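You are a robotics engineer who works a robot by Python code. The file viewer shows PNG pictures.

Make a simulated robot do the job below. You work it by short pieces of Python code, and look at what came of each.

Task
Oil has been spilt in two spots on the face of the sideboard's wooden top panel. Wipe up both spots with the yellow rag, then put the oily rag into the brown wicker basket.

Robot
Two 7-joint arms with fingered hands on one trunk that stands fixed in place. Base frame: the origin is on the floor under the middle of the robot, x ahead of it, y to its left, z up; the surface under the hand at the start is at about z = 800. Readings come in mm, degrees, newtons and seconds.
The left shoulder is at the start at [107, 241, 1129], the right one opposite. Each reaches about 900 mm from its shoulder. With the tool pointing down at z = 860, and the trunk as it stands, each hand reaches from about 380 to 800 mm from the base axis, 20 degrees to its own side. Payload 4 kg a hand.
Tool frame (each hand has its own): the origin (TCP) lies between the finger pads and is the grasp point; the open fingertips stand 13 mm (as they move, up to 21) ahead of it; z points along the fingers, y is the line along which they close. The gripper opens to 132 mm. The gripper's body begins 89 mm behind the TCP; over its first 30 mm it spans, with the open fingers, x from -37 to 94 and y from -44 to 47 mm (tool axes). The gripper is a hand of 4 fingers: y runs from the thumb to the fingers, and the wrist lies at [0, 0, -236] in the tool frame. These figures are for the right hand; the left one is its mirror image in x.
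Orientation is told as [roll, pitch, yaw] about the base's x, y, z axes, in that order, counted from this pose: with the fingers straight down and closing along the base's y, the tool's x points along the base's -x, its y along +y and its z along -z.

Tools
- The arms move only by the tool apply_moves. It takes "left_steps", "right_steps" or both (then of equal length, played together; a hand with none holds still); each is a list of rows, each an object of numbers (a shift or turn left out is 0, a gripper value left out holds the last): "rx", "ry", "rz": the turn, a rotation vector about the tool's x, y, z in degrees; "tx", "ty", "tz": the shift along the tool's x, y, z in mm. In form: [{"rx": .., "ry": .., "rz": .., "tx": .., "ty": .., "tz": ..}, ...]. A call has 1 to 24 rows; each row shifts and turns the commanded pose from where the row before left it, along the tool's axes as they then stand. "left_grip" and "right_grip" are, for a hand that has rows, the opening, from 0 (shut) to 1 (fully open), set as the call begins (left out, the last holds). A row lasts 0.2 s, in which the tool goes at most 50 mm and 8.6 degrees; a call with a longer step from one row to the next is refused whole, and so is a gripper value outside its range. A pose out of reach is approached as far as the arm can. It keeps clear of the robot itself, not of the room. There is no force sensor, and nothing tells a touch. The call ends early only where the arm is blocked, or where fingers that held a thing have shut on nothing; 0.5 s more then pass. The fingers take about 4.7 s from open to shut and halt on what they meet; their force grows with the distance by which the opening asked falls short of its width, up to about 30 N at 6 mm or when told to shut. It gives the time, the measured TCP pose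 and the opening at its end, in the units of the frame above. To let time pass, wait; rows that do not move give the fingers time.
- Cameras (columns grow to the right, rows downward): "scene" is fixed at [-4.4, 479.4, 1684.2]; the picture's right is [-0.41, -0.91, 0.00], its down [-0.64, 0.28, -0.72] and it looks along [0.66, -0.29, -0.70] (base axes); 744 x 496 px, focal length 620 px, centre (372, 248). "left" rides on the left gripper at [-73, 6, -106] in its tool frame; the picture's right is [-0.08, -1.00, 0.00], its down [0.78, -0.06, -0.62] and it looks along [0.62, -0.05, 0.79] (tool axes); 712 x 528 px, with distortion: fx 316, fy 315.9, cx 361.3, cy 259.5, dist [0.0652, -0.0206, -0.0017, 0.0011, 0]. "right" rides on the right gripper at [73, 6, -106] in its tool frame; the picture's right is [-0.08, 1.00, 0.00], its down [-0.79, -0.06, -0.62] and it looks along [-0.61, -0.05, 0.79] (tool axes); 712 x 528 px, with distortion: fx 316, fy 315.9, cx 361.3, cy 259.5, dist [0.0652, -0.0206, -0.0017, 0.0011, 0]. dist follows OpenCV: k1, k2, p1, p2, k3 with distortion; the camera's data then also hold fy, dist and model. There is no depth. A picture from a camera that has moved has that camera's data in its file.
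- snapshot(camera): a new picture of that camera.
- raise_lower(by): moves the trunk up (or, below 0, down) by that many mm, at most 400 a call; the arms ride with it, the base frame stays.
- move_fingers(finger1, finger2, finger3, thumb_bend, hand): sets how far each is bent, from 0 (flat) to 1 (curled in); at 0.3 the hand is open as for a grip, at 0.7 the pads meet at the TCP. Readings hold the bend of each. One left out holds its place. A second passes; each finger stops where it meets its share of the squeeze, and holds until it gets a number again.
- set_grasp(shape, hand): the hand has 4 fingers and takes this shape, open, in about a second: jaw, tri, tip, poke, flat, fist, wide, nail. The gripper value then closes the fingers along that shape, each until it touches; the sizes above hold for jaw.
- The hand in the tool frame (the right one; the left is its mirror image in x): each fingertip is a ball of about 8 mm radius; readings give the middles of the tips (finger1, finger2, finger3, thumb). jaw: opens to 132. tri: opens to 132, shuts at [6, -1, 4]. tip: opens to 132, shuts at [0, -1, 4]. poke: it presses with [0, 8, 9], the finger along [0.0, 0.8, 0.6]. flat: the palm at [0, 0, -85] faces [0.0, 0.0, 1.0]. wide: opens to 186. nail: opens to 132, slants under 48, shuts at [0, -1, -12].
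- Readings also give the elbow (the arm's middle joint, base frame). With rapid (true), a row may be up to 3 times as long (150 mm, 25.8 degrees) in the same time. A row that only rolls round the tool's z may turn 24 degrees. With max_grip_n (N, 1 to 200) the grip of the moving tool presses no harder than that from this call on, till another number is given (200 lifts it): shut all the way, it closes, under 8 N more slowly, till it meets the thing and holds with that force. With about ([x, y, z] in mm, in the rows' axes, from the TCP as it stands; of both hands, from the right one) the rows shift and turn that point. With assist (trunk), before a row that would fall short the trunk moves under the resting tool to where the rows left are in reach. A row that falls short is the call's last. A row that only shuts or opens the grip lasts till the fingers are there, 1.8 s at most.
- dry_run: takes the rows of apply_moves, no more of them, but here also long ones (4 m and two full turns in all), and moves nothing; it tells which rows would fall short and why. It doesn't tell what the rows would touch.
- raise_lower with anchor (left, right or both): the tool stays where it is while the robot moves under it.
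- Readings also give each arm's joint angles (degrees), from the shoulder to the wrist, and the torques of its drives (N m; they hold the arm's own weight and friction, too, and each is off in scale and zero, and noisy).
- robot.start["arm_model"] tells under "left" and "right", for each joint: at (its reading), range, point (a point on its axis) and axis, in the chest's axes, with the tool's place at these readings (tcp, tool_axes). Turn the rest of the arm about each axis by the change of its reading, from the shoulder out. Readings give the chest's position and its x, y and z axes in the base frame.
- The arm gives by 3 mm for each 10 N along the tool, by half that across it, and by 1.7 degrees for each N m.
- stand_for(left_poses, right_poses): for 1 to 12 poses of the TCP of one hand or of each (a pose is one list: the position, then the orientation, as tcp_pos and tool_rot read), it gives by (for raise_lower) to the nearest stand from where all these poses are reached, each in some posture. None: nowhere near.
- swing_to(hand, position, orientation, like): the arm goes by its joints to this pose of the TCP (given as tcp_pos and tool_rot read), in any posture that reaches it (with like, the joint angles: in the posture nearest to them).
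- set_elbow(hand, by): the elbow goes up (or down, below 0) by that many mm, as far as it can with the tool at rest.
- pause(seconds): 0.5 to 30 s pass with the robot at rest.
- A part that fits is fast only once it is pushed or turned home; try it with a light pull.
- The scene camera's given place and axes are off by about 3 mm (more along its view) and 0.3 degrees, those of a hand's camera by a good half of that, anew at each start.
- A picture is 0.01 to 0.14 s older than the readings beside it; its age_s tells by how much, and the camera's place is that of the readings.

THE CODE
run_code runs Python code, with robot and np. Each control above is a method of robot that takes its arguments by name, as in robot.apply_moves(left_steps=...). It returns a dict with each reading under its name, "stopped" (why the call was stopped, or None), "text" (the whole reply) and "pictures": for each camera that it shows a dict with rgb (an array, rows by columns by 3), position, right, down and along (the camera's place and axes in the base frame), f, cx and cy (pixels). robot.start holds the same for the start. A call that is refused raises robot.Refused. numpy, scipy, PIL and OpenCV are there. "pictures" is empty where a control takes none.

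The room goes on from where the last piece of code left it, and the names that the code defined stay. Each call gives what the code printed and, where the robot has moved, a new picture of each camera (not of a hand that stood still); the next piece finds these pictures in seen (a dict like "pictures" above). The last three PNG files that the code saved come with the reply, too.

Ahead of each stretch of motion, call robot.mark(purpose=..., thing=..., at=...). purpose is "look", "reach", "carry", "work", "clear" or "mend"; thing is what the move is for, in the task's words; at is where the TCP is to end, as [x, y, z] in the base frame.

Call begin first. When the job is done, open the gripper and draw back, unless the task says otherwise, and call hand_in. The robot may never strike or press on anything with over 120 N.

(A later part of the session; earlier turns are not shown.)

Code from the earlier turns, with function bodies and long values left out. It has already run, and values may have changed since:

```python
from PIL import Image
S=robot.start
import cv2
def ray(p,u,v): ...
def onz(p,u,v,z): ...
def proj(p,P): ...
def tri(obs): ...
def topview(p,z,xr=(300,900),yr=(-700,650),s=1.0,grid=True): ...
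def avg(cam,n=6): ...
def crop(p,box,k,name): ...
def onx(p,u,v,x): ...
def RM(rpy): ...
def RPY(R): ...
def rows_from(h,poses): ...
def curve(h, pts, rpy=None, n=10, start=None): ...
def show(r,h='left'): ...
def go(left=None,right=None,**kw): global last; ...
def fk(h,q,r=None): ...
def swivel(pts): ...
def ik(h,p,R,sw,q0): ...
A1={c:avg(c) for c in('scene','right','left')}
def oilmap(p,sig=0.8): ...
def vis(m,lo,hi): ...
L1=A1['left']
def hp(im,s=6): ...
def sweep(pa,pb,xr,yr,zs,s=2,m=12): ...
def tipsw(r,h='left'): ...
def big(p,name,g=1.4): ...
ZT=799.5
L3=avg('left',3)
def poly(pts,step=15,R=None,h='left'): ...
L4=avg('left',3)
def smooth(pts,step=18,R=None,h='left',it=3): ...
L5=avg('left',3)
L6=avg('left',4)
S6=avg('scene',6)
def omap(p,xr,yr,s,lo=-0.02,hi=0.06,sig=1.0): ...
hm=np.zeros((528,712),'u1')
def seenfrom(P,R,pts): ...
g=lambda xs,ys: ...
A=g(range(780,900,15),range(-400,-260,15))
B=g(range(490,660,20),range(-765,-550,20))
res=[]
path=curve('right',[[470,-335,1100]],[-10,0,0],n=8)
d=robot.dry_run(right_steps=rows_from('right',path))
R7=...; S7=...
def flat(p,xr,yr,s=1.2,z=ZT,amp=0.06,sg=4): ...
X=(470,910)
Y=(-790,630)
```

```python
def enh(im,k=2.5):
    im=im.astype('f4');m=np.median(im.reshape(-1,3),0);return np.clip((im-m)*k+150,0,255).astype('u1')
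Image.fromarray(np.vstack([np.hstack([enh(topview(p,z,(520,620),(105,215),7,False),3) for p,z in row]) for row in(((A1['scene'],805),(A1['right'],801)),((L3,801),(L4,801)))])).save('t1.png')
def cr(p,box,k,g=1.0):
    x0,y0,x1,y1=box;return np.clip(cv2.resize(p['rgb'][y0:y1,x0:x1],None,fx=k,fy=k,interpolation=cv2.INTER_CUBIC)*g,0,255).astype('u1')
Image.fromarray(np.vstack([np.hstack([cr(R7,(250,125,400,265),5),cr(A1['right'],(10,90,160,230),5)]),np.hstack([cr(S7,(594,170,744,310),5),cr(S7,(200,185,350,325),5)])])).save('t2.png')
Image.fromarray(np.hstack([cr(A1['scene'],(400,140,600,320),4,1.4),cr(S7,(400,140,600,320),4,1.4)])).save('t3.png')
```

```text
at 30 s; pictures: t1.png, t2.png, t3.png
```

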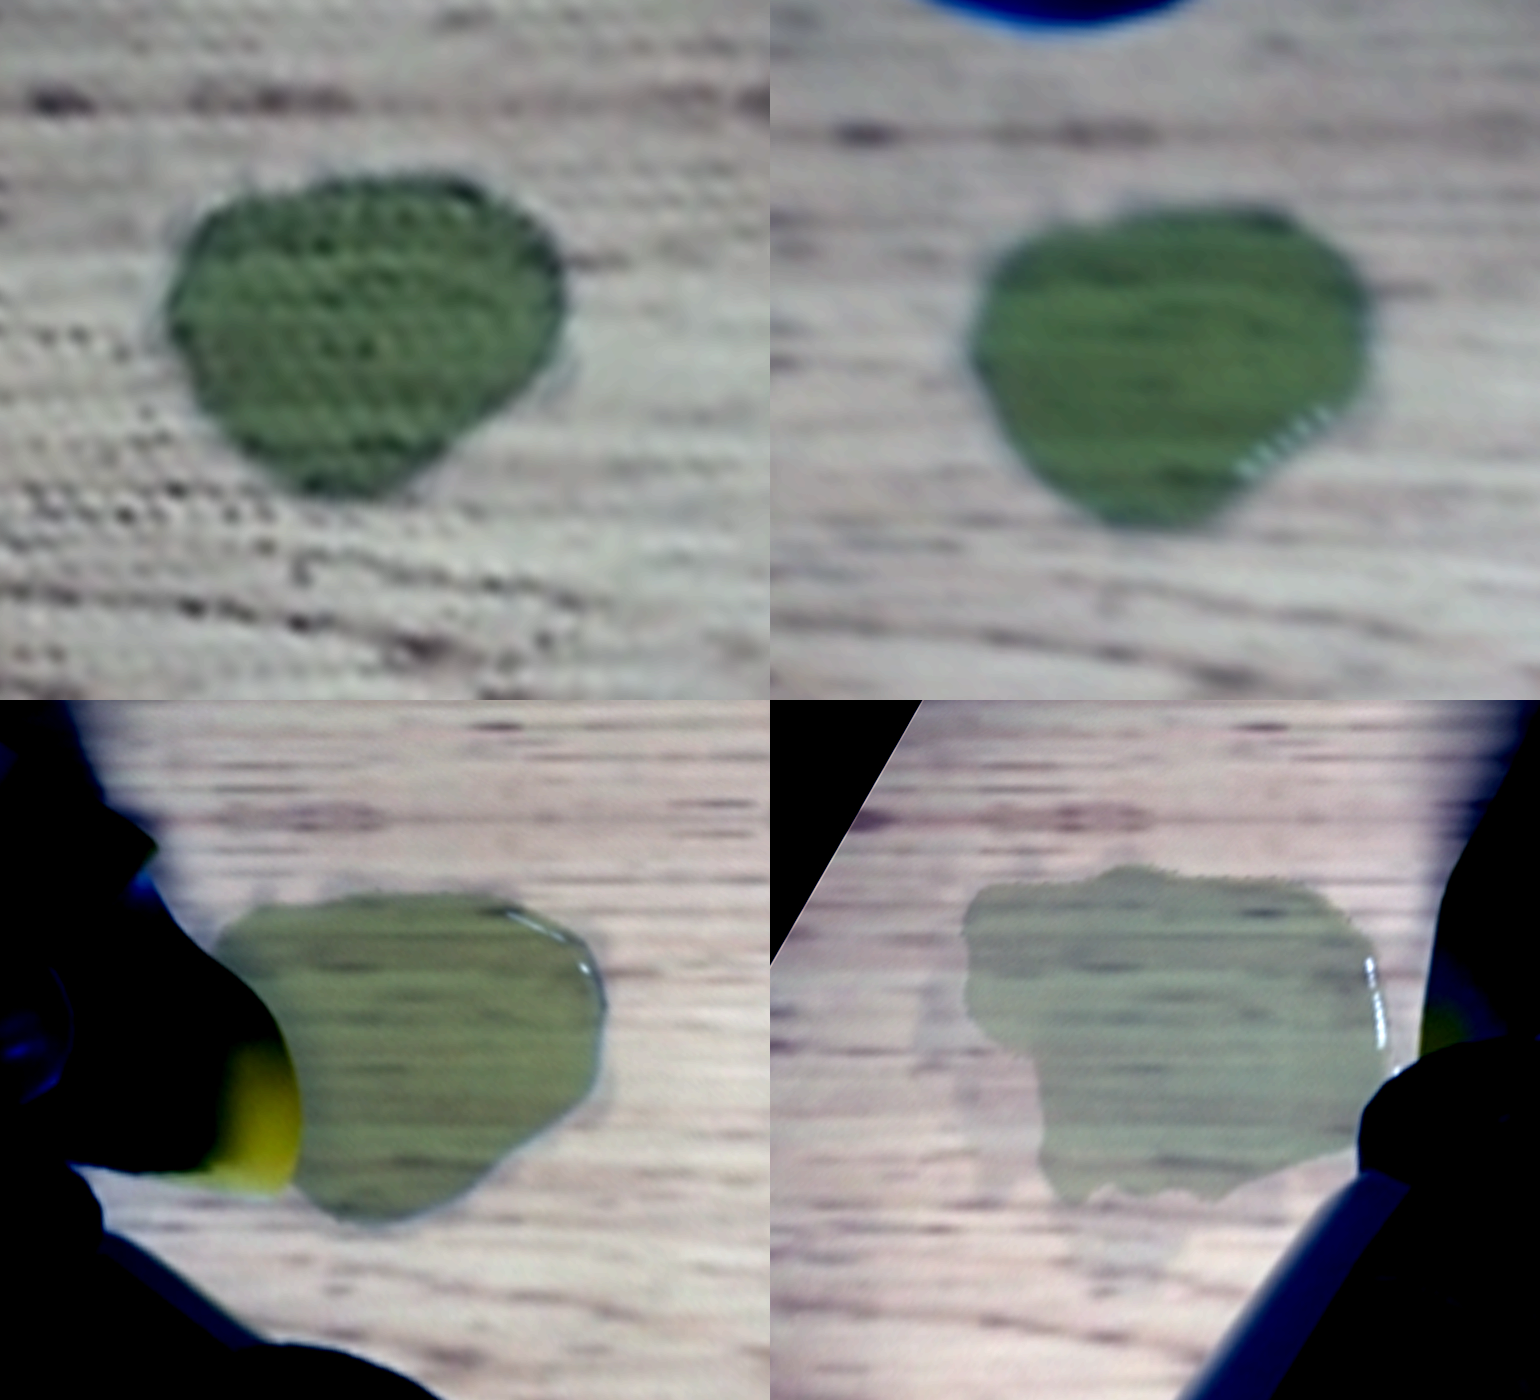

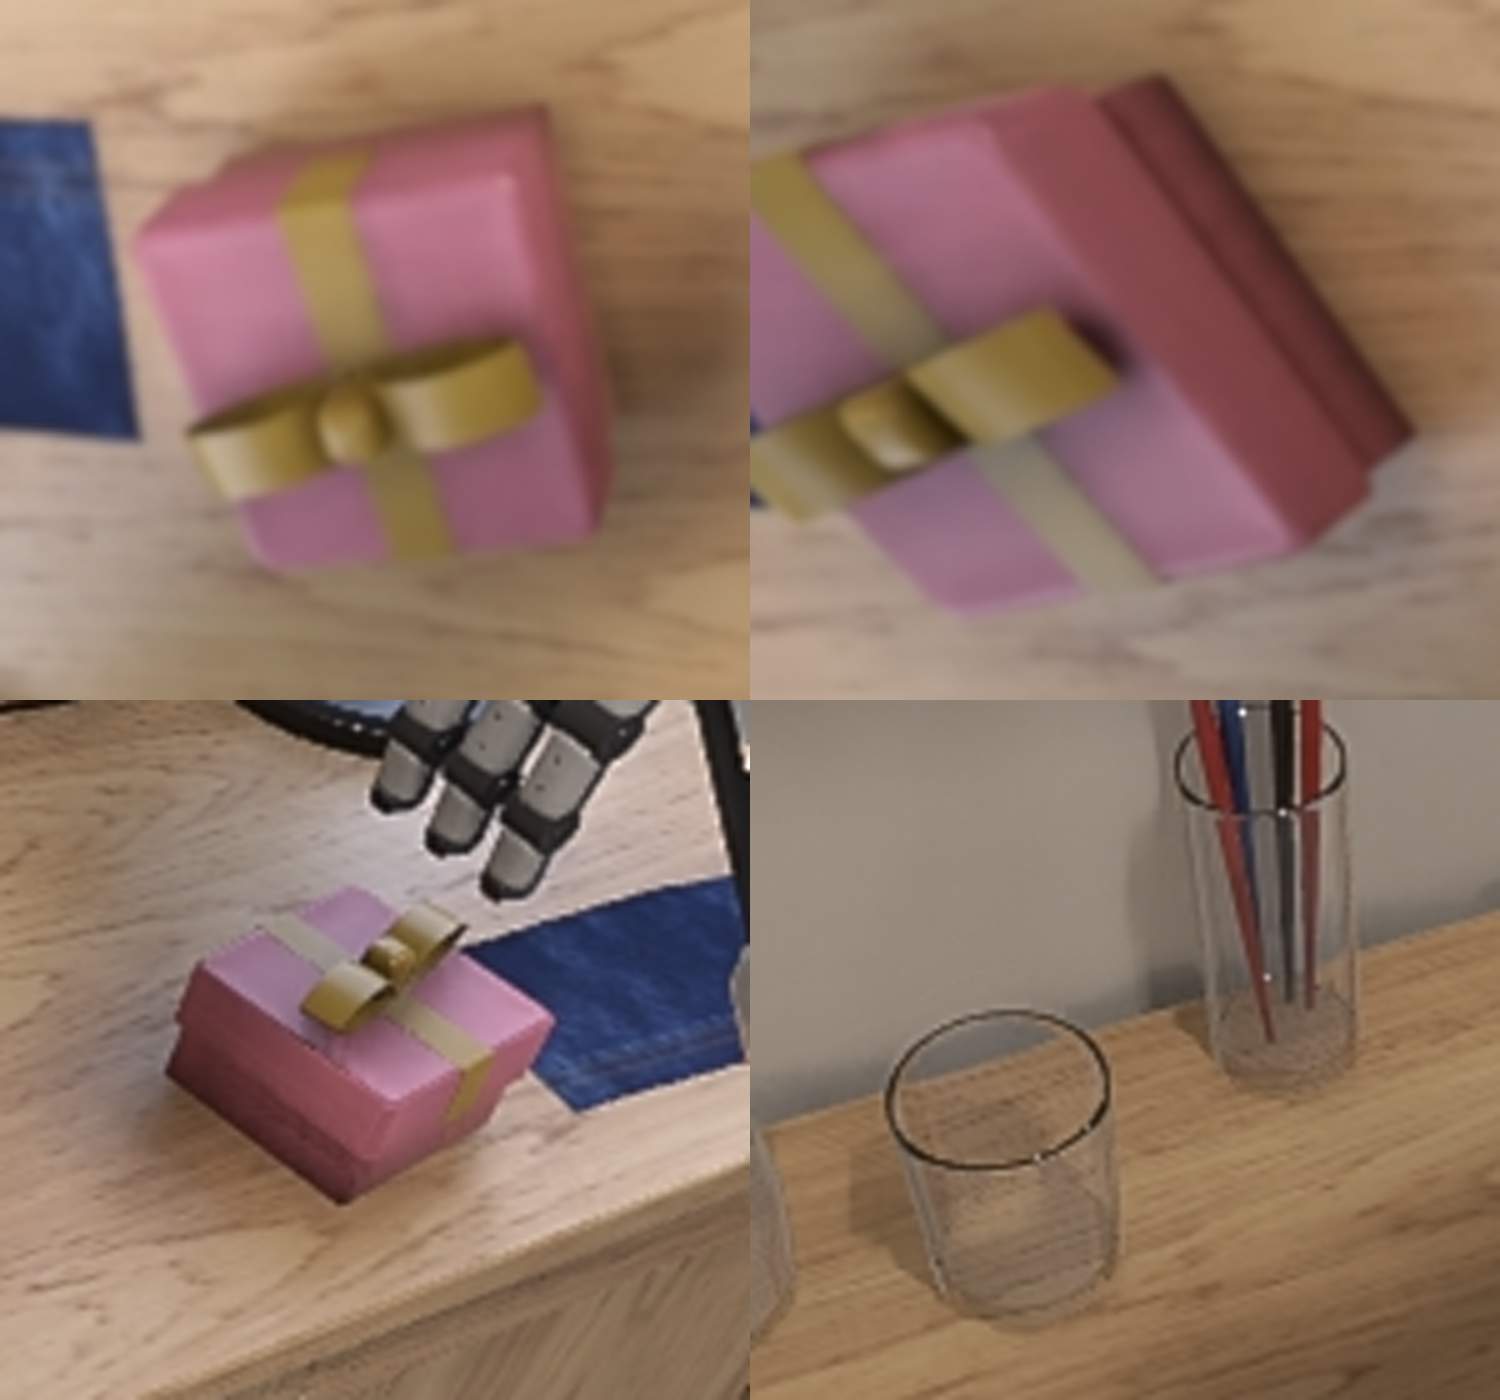

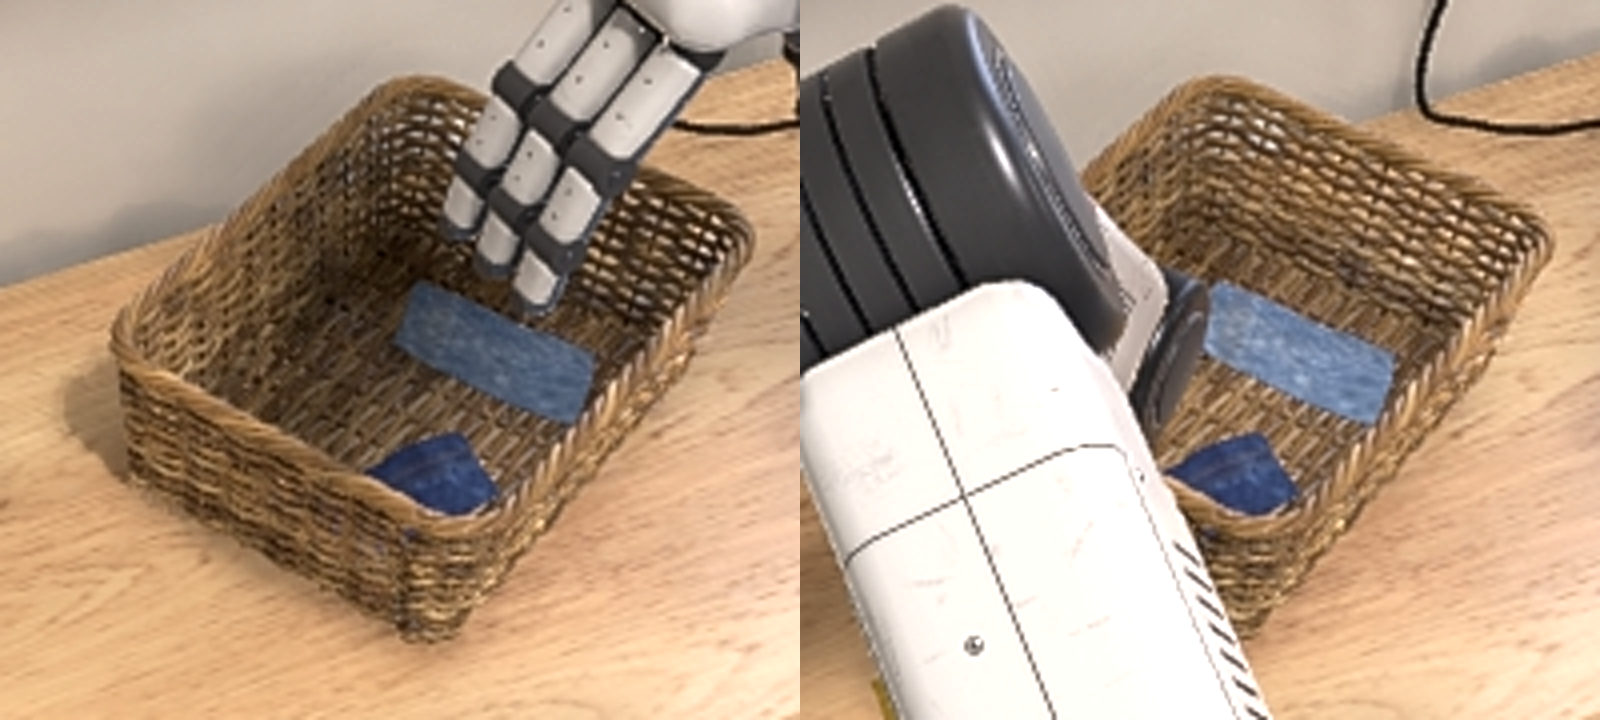

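```python
ZT=801
L8=avg('left',8)
def enh2(p,xr,yr,s,k=9):
    t=topview(p,ZT,xr,yr,s,False).astype('f4')+2;l=np.log(t)
    w=cv2.erode(((l[...,0]-l[...,2]>0.2)&(l[...,0]-l[...,2]<0.7)&(t[...,0]>95)).astype('u1'),np.ones((15,15),'u1')).astype(bool)
    g=l.mean(2);H,W=g.shape;yy,xx=np.mgrid[:H,:W];xx=xx/W;yy=yy/H
    Bs=np.stack([xx**i*yy**j for i in range(3) for j in range(3) if i+j<3],-1)
    g=g-Bs@np.linalg.lstsq(Bs[w],g[w],rcond=None)[0]
    g=cv2.medianBlur(np.clip(128+g*k*255/2,0,255).astype('u1'),9);g[~w]=0
    return g
Image.fromarray(np.hstack([enh2(p,(490,650),(95,215),5,14) for p in(L4,L5,L8)])).save('t1.png')
Image.fromarray(enh(cr(L8,(0,0,330,320),4),3)).save('t2.png')
```

```text
at 30 s; pictures: t1.png, t2.png
```

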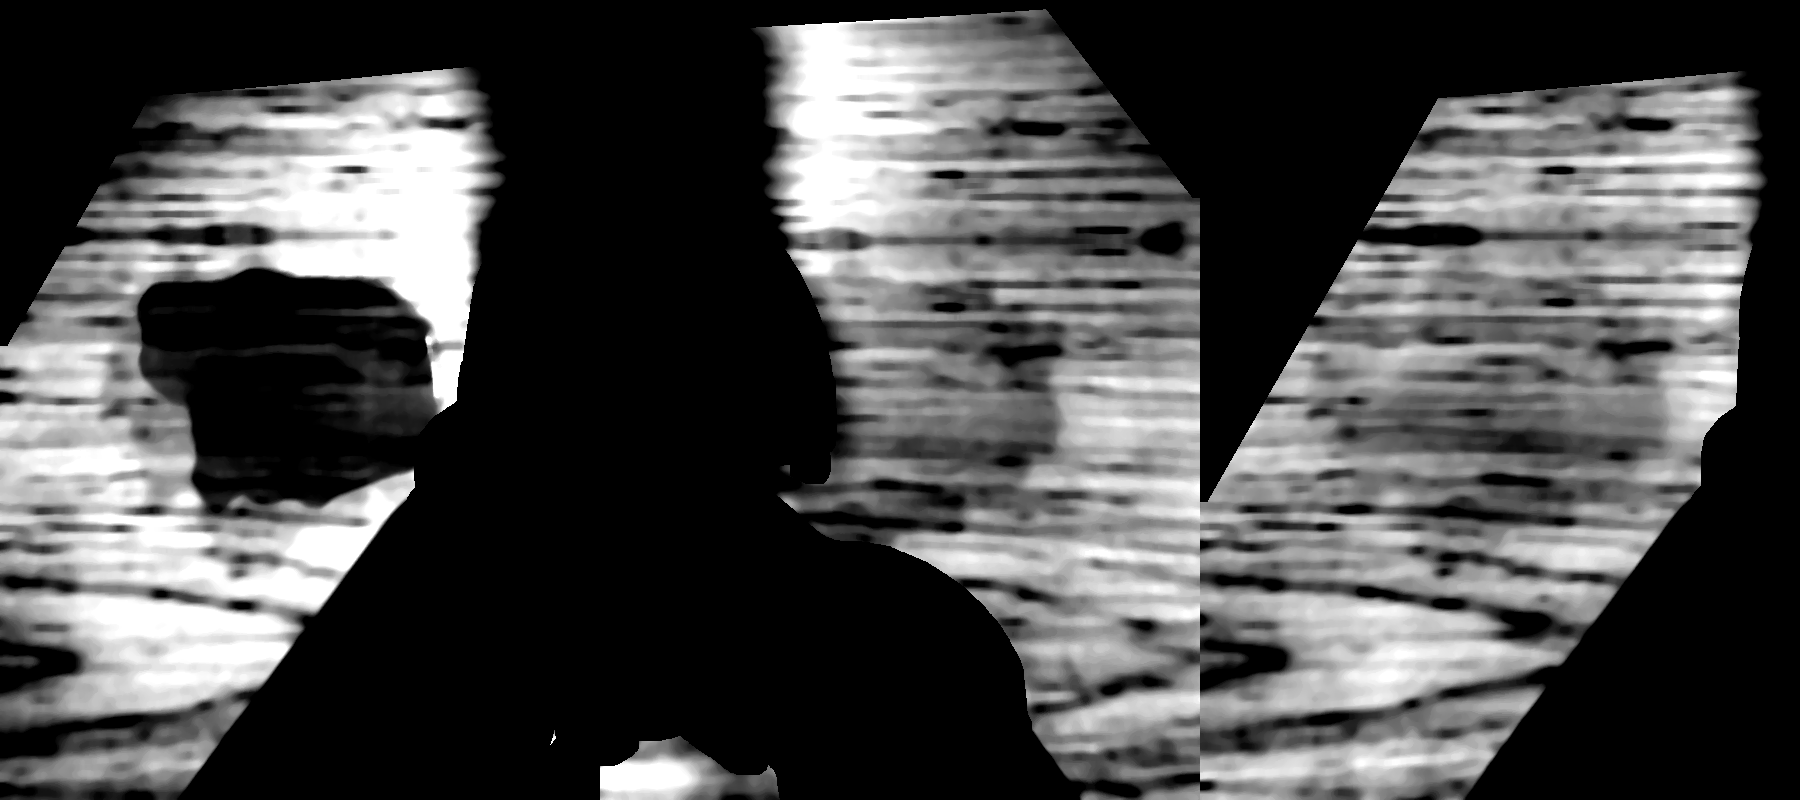

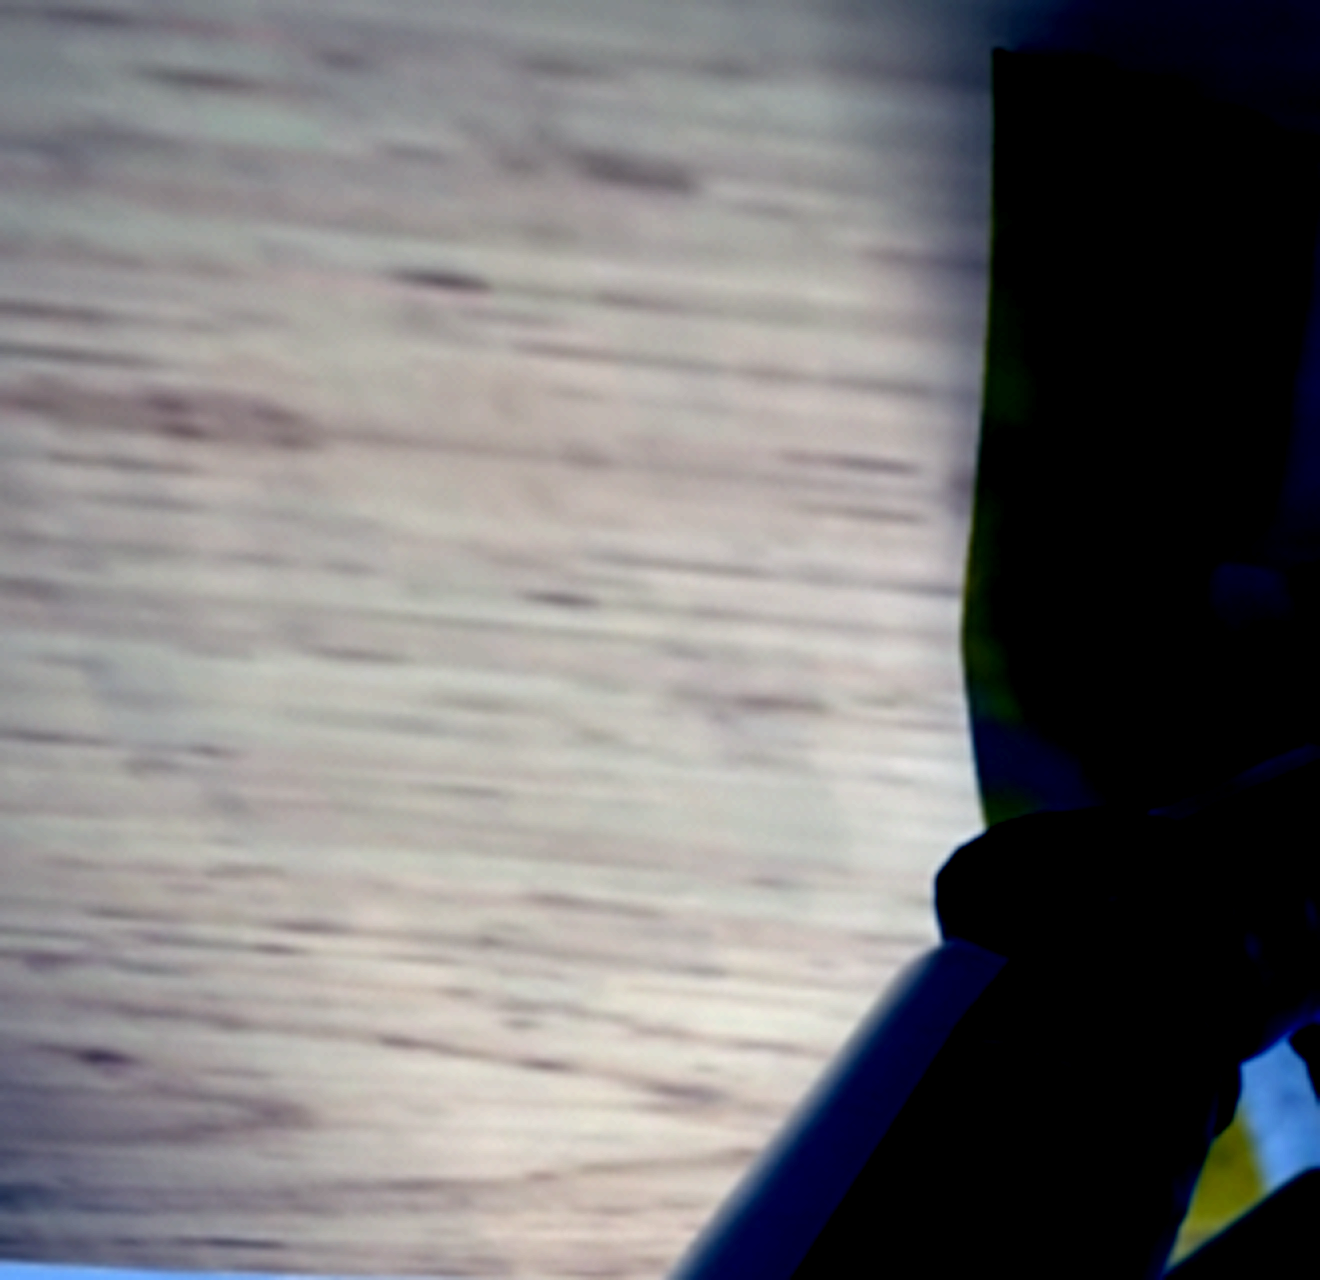

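```python
def prof(p,xr=(561,575),yr=(112,134)):
    t=np.log(topview(p,ZT,xr,yr,1,False).astype('f4')+1);return t.mean(0)
np.set_printoptions(precision=1,suppress=True,linewidth=200)
for n,p in(('L5',L5),('L6',L6),('L8',L8)):
    q=prof(p)*100;print(n);print((q-q[3:8].mean(0)).T)
```

```text
L5
[[ 0.3 -0.1 -0.1 -0.3 -0.1  0.   0.   0.3  0.6  1.5  3.   4.8  5.8  6.5  6.6  6.6  6.7  7.   7.5  7.2  7.4  7.5]
 [ 0.2 -0.  -0.2 -0.2 -0.1  0.   0.   0.2  0.8  1.6  3.1  4.9  5.8  6.4  6.6  6.7  6.7  7.   7.4  7.3  7.7  8. ]
 [ 0.9  0.1 -0.2 -0.2  0.1  0.1  0.   0.   0.6  1.6  3.6  5.7  6.6  7.5  7.9  8.   8.1  8.4  8.9  8.9  9.3  9.8]]
L6
[[ 1.2  0.8  0.3  0.   0.1 -0.1 -0.  -0.  -0.1  0.2  0.3  0.6  1.5  2.9  3.8  4.   4.2  4.1  4.3  4.1  3.9 -2.1]
 [ 0.4  0.3  0.2 -0.   0.1 -0.1  0.1  0.  -0.3  0.   0.1  0.6  1.3  2.9  3.8  3.9  4.1  4.3  4.4  4.3  4.2 -1.7]
 [ 0.6  0.7  0.6  0.4 -0.1 -0.4 -0.1  0.1 -0.2 -0.3  0.1  0.9  2.   4.   5.   5.8  6.2  6.3  6.3  6.1  6.6  0.1]]
L8
[[ 1.2  0.8  0.4  0.3 -0.  -0.1 -0.  -0.1  0.1  0.1  0.4  1.   1.9  3.   3.4  3.4  3.5  3.7  3.7  3.6  3.8  2.9]
 [ 0.8  0.8  0.6  0.2 -0.  -0.1 -0.1 -0.   0.2  0.2  0.7  1.4  2.3  3.4  3.8  3.9  4.   4.   4.2  4.2  4.4  3.7]
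 [ 1.   0.8  0.5  0.4 -0.1 -0.2 -0.1 -0.   0.4  0.4  0.9  1.8  3.   4.6  5.   5.4  5.5  6.1  6.2  6.1  6.4  6.2]]
at 30 s; pictures: none, as the robot has not moved
```

```python
robot.mark(purpose='work',thing='first oil spot',at=[566,58,818])
path=smooth([[585,95,818],[585,182,818],[553,182,818],[553,98,818],[575,98,818],[575,182,818],[565,182,818],[566,58,818]],21);print(len(path))
r=go(left=path)
L9=avg('left',8)
q=prof(L9)*100;print((q-q[3:8].mean(0)).T)
Image.fromarray(np.hstack([enh2(p,(490,650),(95,215),5,14) for p in(L8,L9)])).save('t1.png')
Image.fromarray(np.hstack([cr(p,(270,150,450,330),4,2.6) for p in(L4,L9)])).save('t2.png')
```

```text
22
t 34.7 stopped None cmd [566.  58. 818.] [0. 0. 0.]
  tcp_pos [565.3, 57.3, 819.5]
  tool_rot [0.1, 0.0, 0.2]
  opening 0.0
  bend [0.8, 0.61, 0.8, 0.92]
  fingertips [[-22.5, -14.7, -2.8], [-0.3, 18.8, 11.7], [23.4, -14.7, -2.6], [-0.7, 6.5, -2.3]]
  joint angles [132.1, 1.7, 34.2, 92.5, -47.8, -43.0, 146.2]
  joint torques [17.16, 1.03, 4.1, -2.28, 0.18, 0.37, 0.02]
  elbow [417.7, 234.2, 1273.2]
  chest [88.6, 0.1, 1133.1]
[[  0.9   0.9   0.7   0.3   0.1  -0.   -0.1  -0.3  -0.1   0.1   0.    0.1   0.7   1.6   2.    2.2   2.1   2.2   2.2   1.4  -7.5 -21.8]
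 [  0.4   0.3   0.3   0.1   0.1  -0.1  -0.1  -0.    0.2   0.2   0.2   0.5   1.    1.6   2.5   2.6   2.6   2.9   2.9   2.2  -7.3 -22.2]
 [  0.3   0.5   0.5   0.3   0.1  -0.3  -0.2   0.1   0.6   0.6   0.3   0.8   1.5   2.5   3.4   3.9   4.    4.2   4.6   4.4  -6.4 -22.1]]
at 35 s; pictures: scene, left, t1.png, t2.png
```

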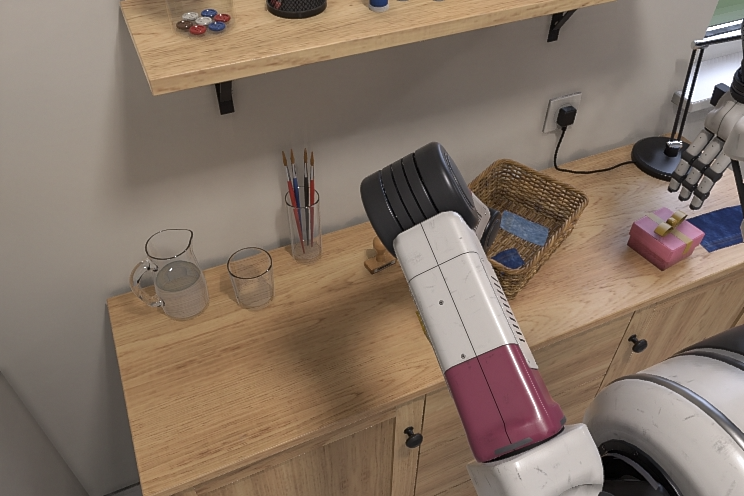

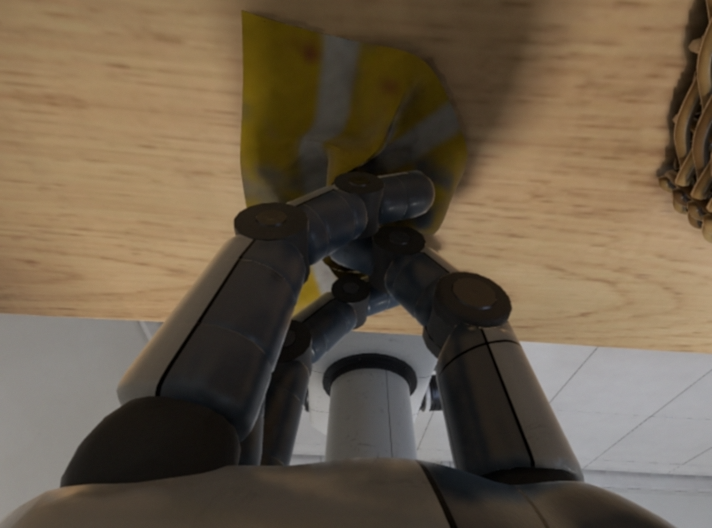

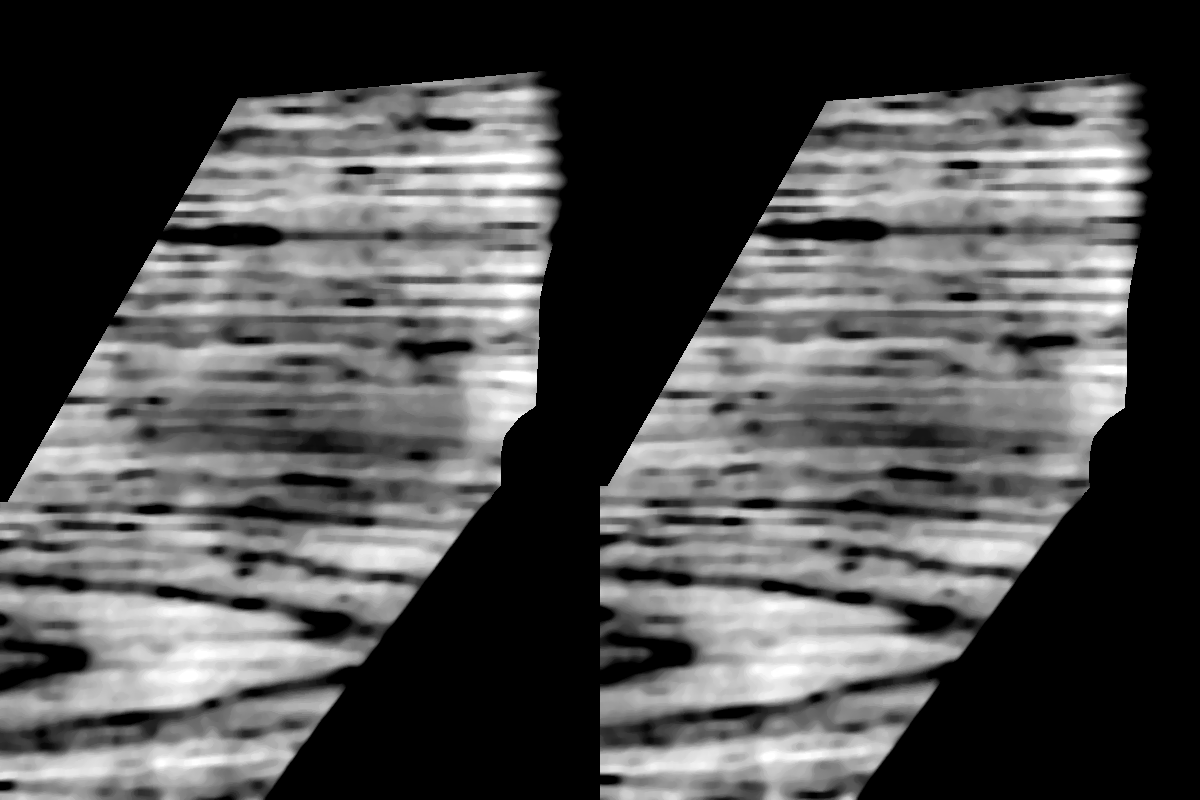

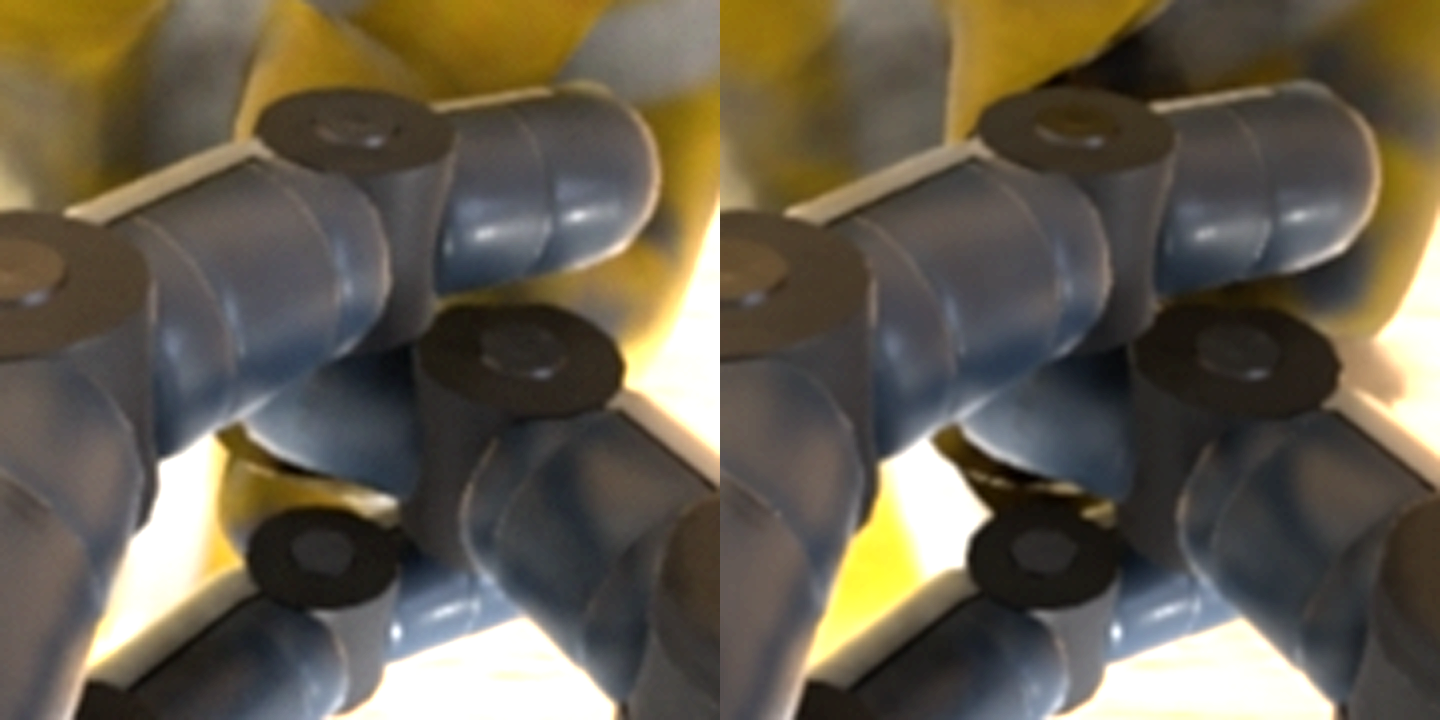

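```python
c=onx(S7,120.5,4,905);print('shelf',c,onz(S7,149,79,c[2]),onz(S7,400,27,c[2]));f=onz(S7,149,79,c[2]);print('underside',onx(S7,154,95,f[0]))
for z in(890,900):
    ims=[topview(p,z+dz,(540,920),(-350,80),1.3) for p,dz in((A1['scene'],4),(A1['right'],0),(R7,0))]
    Image.fromarray(np.hstack(ims)).save(f'b{z}.png')
for end,rpy in(([705,-100,1020],[-20,-25,0]),([705,-100,1020],[-15,-28,-15])):
    path=curve('left',[[566,58,1020],[585,45,1045],end],rpy,n=12)
    d=robot.dry_run(left_steps=rows_from('left',path+[([725,-135,930],RM(rpy))]));print(d['text'])
    print(np.array([np.r_[p,p-236*R[:,2]] for p,R in path]))
```

```text
shelf [ 905.   449.6 1333.3] [ 679.9  449.5 1333.3] [ 684.1  131.5 1333.3]
underside [ 679.9  448.8 1312.8]
every row is in reach
left fingertips at the last pose, as now bent (base frame): [[743.0, -148.0, 947.0], [732.0, -121.0, 915.0], [701.0, -148.0, 928.0], [725.0, -128.0, 930.0]]
[[ 566.    58.   832.4  562.1   61.1 1068.4]
 [ 566.4   57.7  861.3  554.7   67.1 1096.8]
 [ 567.6   56.7  897.3  546.2   74.  1131.7]
 [ 570.3   54.3  933.2  539.4   79.4 1165.8]
 [ 576.    48.6  968.4  535.7   81.7 1198.5]
 [ 587.8   36.3  999.9  538.2   77.3 1227. ]
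 [ 607.6   14.5 1020.   549.1   63.3 1243.3]
 [ 630.8  -12.  1027.2  563.5   44.5 1246.2]
 [ 654.3  -39.4 1027.7  578.4   24.8 1241.7]
 [ 677.5  -67.  1025.1  593.3    4.9 1233.5]
 [ 695.9  -89.  1021.8  605.3  -11.2 1225.4]
 [ 705.  -100.  1020.   611.3  -19.3 1221. ]]
every row is in reach
left fingertips at the last pose, as now bent (base frame): [[738.0, -153.0, 947.0], [736.0, -122.0, 916.0], [699.0, -142.0, 925.0], [727.0, -128.0, 930.0]]
[[ 566.    58.   832.4  562.    60.9 1068.4]
 [ 566.4   57.7  861.3  554.3   66.6 1096.8]
 [ 567.6   56.7  897.3  545.7   73.4 1131.7]
 [ 570.3   54.3  933.2  538.9   78.9 1165.8]
 [ 576.    48.6  968.4  535.5   81.5 1198.5]
 [ 587.8   36.3  999.9  538.5   77.5 1227. ]
 [ 607.6   14.5 1020.   550.    64.2 1243.4]
 [ 630.8  -12.  1027.2  565.3   46.4 1246.2]
 [ 654.3  -39.4 1027.7  581.3   27.8 1241.8]
 [ 677.5  -67.  1025.1  597.6    9.1 1233.7]
 [ 695.9  -89.  1021.8  610.8   -5.8 1225.7]
 [ 705.  -100.  1020.   617.4  -13.3 1221.3]]
at 35 s; pictures: scene, b890.png, b900.png
```

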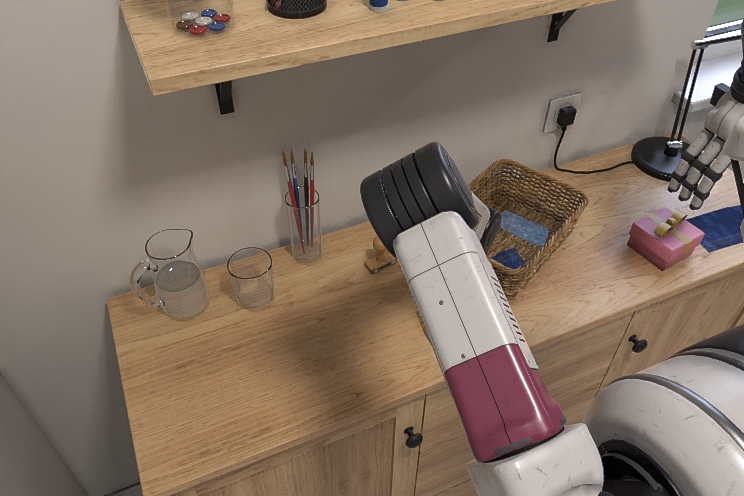

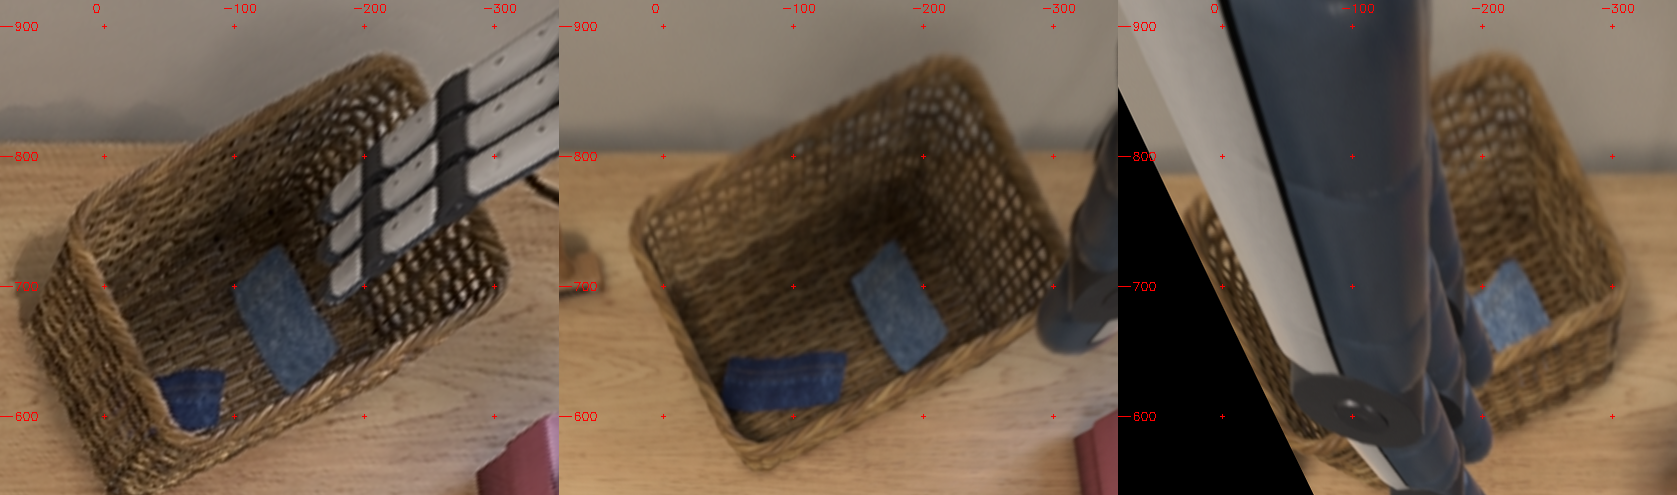

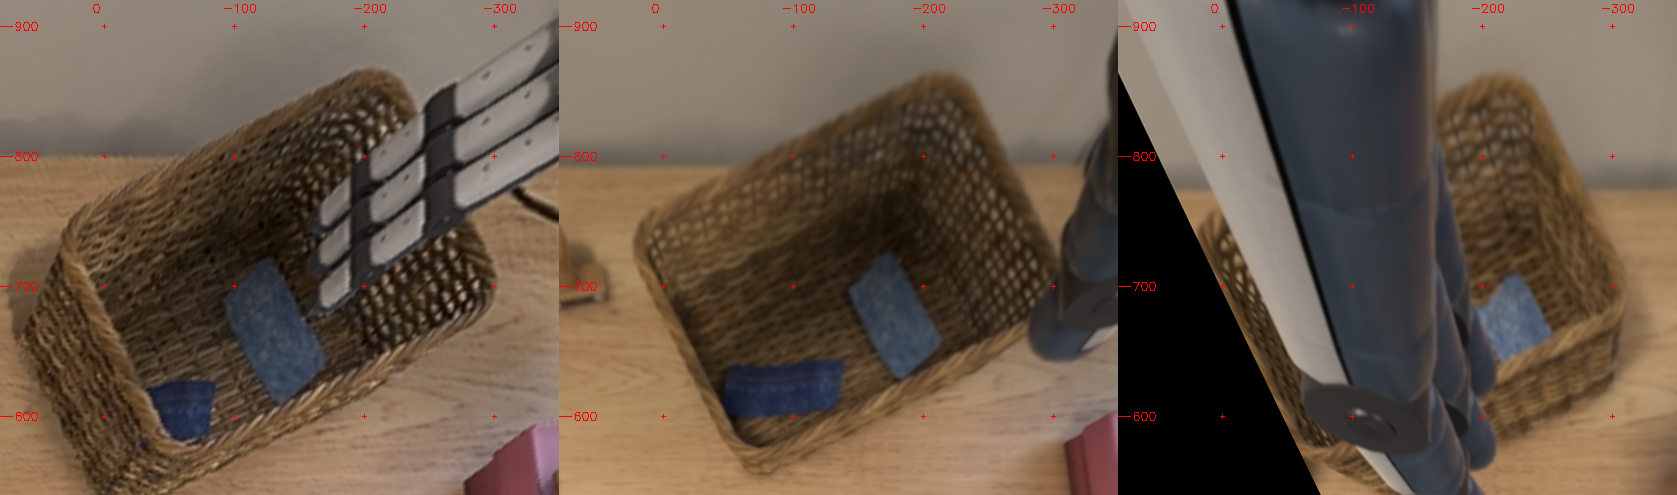

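```python
robot.mark(purpose='carry',thing='yellow rag',at=[712,-108,1015])
path=curve('left',[[566,58,1020],[585,45,1045],[712,-108,1015]],[-18,-28,-5],n=13)
d=robot.dry_run(left_steps=rows_from('left',path));print(d['text'])
if 'fall short' not in d['text']:
    r=go(left=path)
    L10=avg('left',8);big(L10,'c1.png',1.5);R10=avg('right',4);S10=avg('scene',6)
    Image.fromarray(topview(L10,ZT,(460,920),(-420,220),2.4)).save('t1.png')
```

```text
every row is in reach
left fingertips at the last pose, as now bent (base frame): [[728.0, -123.0, 1032.0], [721.0, -94.0, 1000.0], [687.0, -119.0, 1011.0], [713.0, -101.0, 1015.0]]
t 37.6 stopped None cmd [ 712. -108. 1015.] [-18. -28.  -5.]
  tcp_pos [713.5, -109.3, 1013.8]
  tool_rot [-17.9, -27.8, -5.0]
  opening 0.0
  bend [0.8, 0.61, 0.8, 0.92]
  fingertips [[-22.5, -14.7, -2.8], [-0.3, 18.8, 11.7], [23.4, -14.7, -2.6], [-0.1, 5.9, -2.1]]
  joint angles [136.4, -3.9, 48.5, 68.4, -48.5, -38.3, 135.8]
  joint torques [21.11, 4.49, 4.08, -5.59, -0.16, 0.65, 0.04]
  elbow [403.6, 193.1, 1299.5]
  chest [87.4, -1.0, 1132.4]
at 38 s; pictures: scene, left, c1.png, t1.png
```

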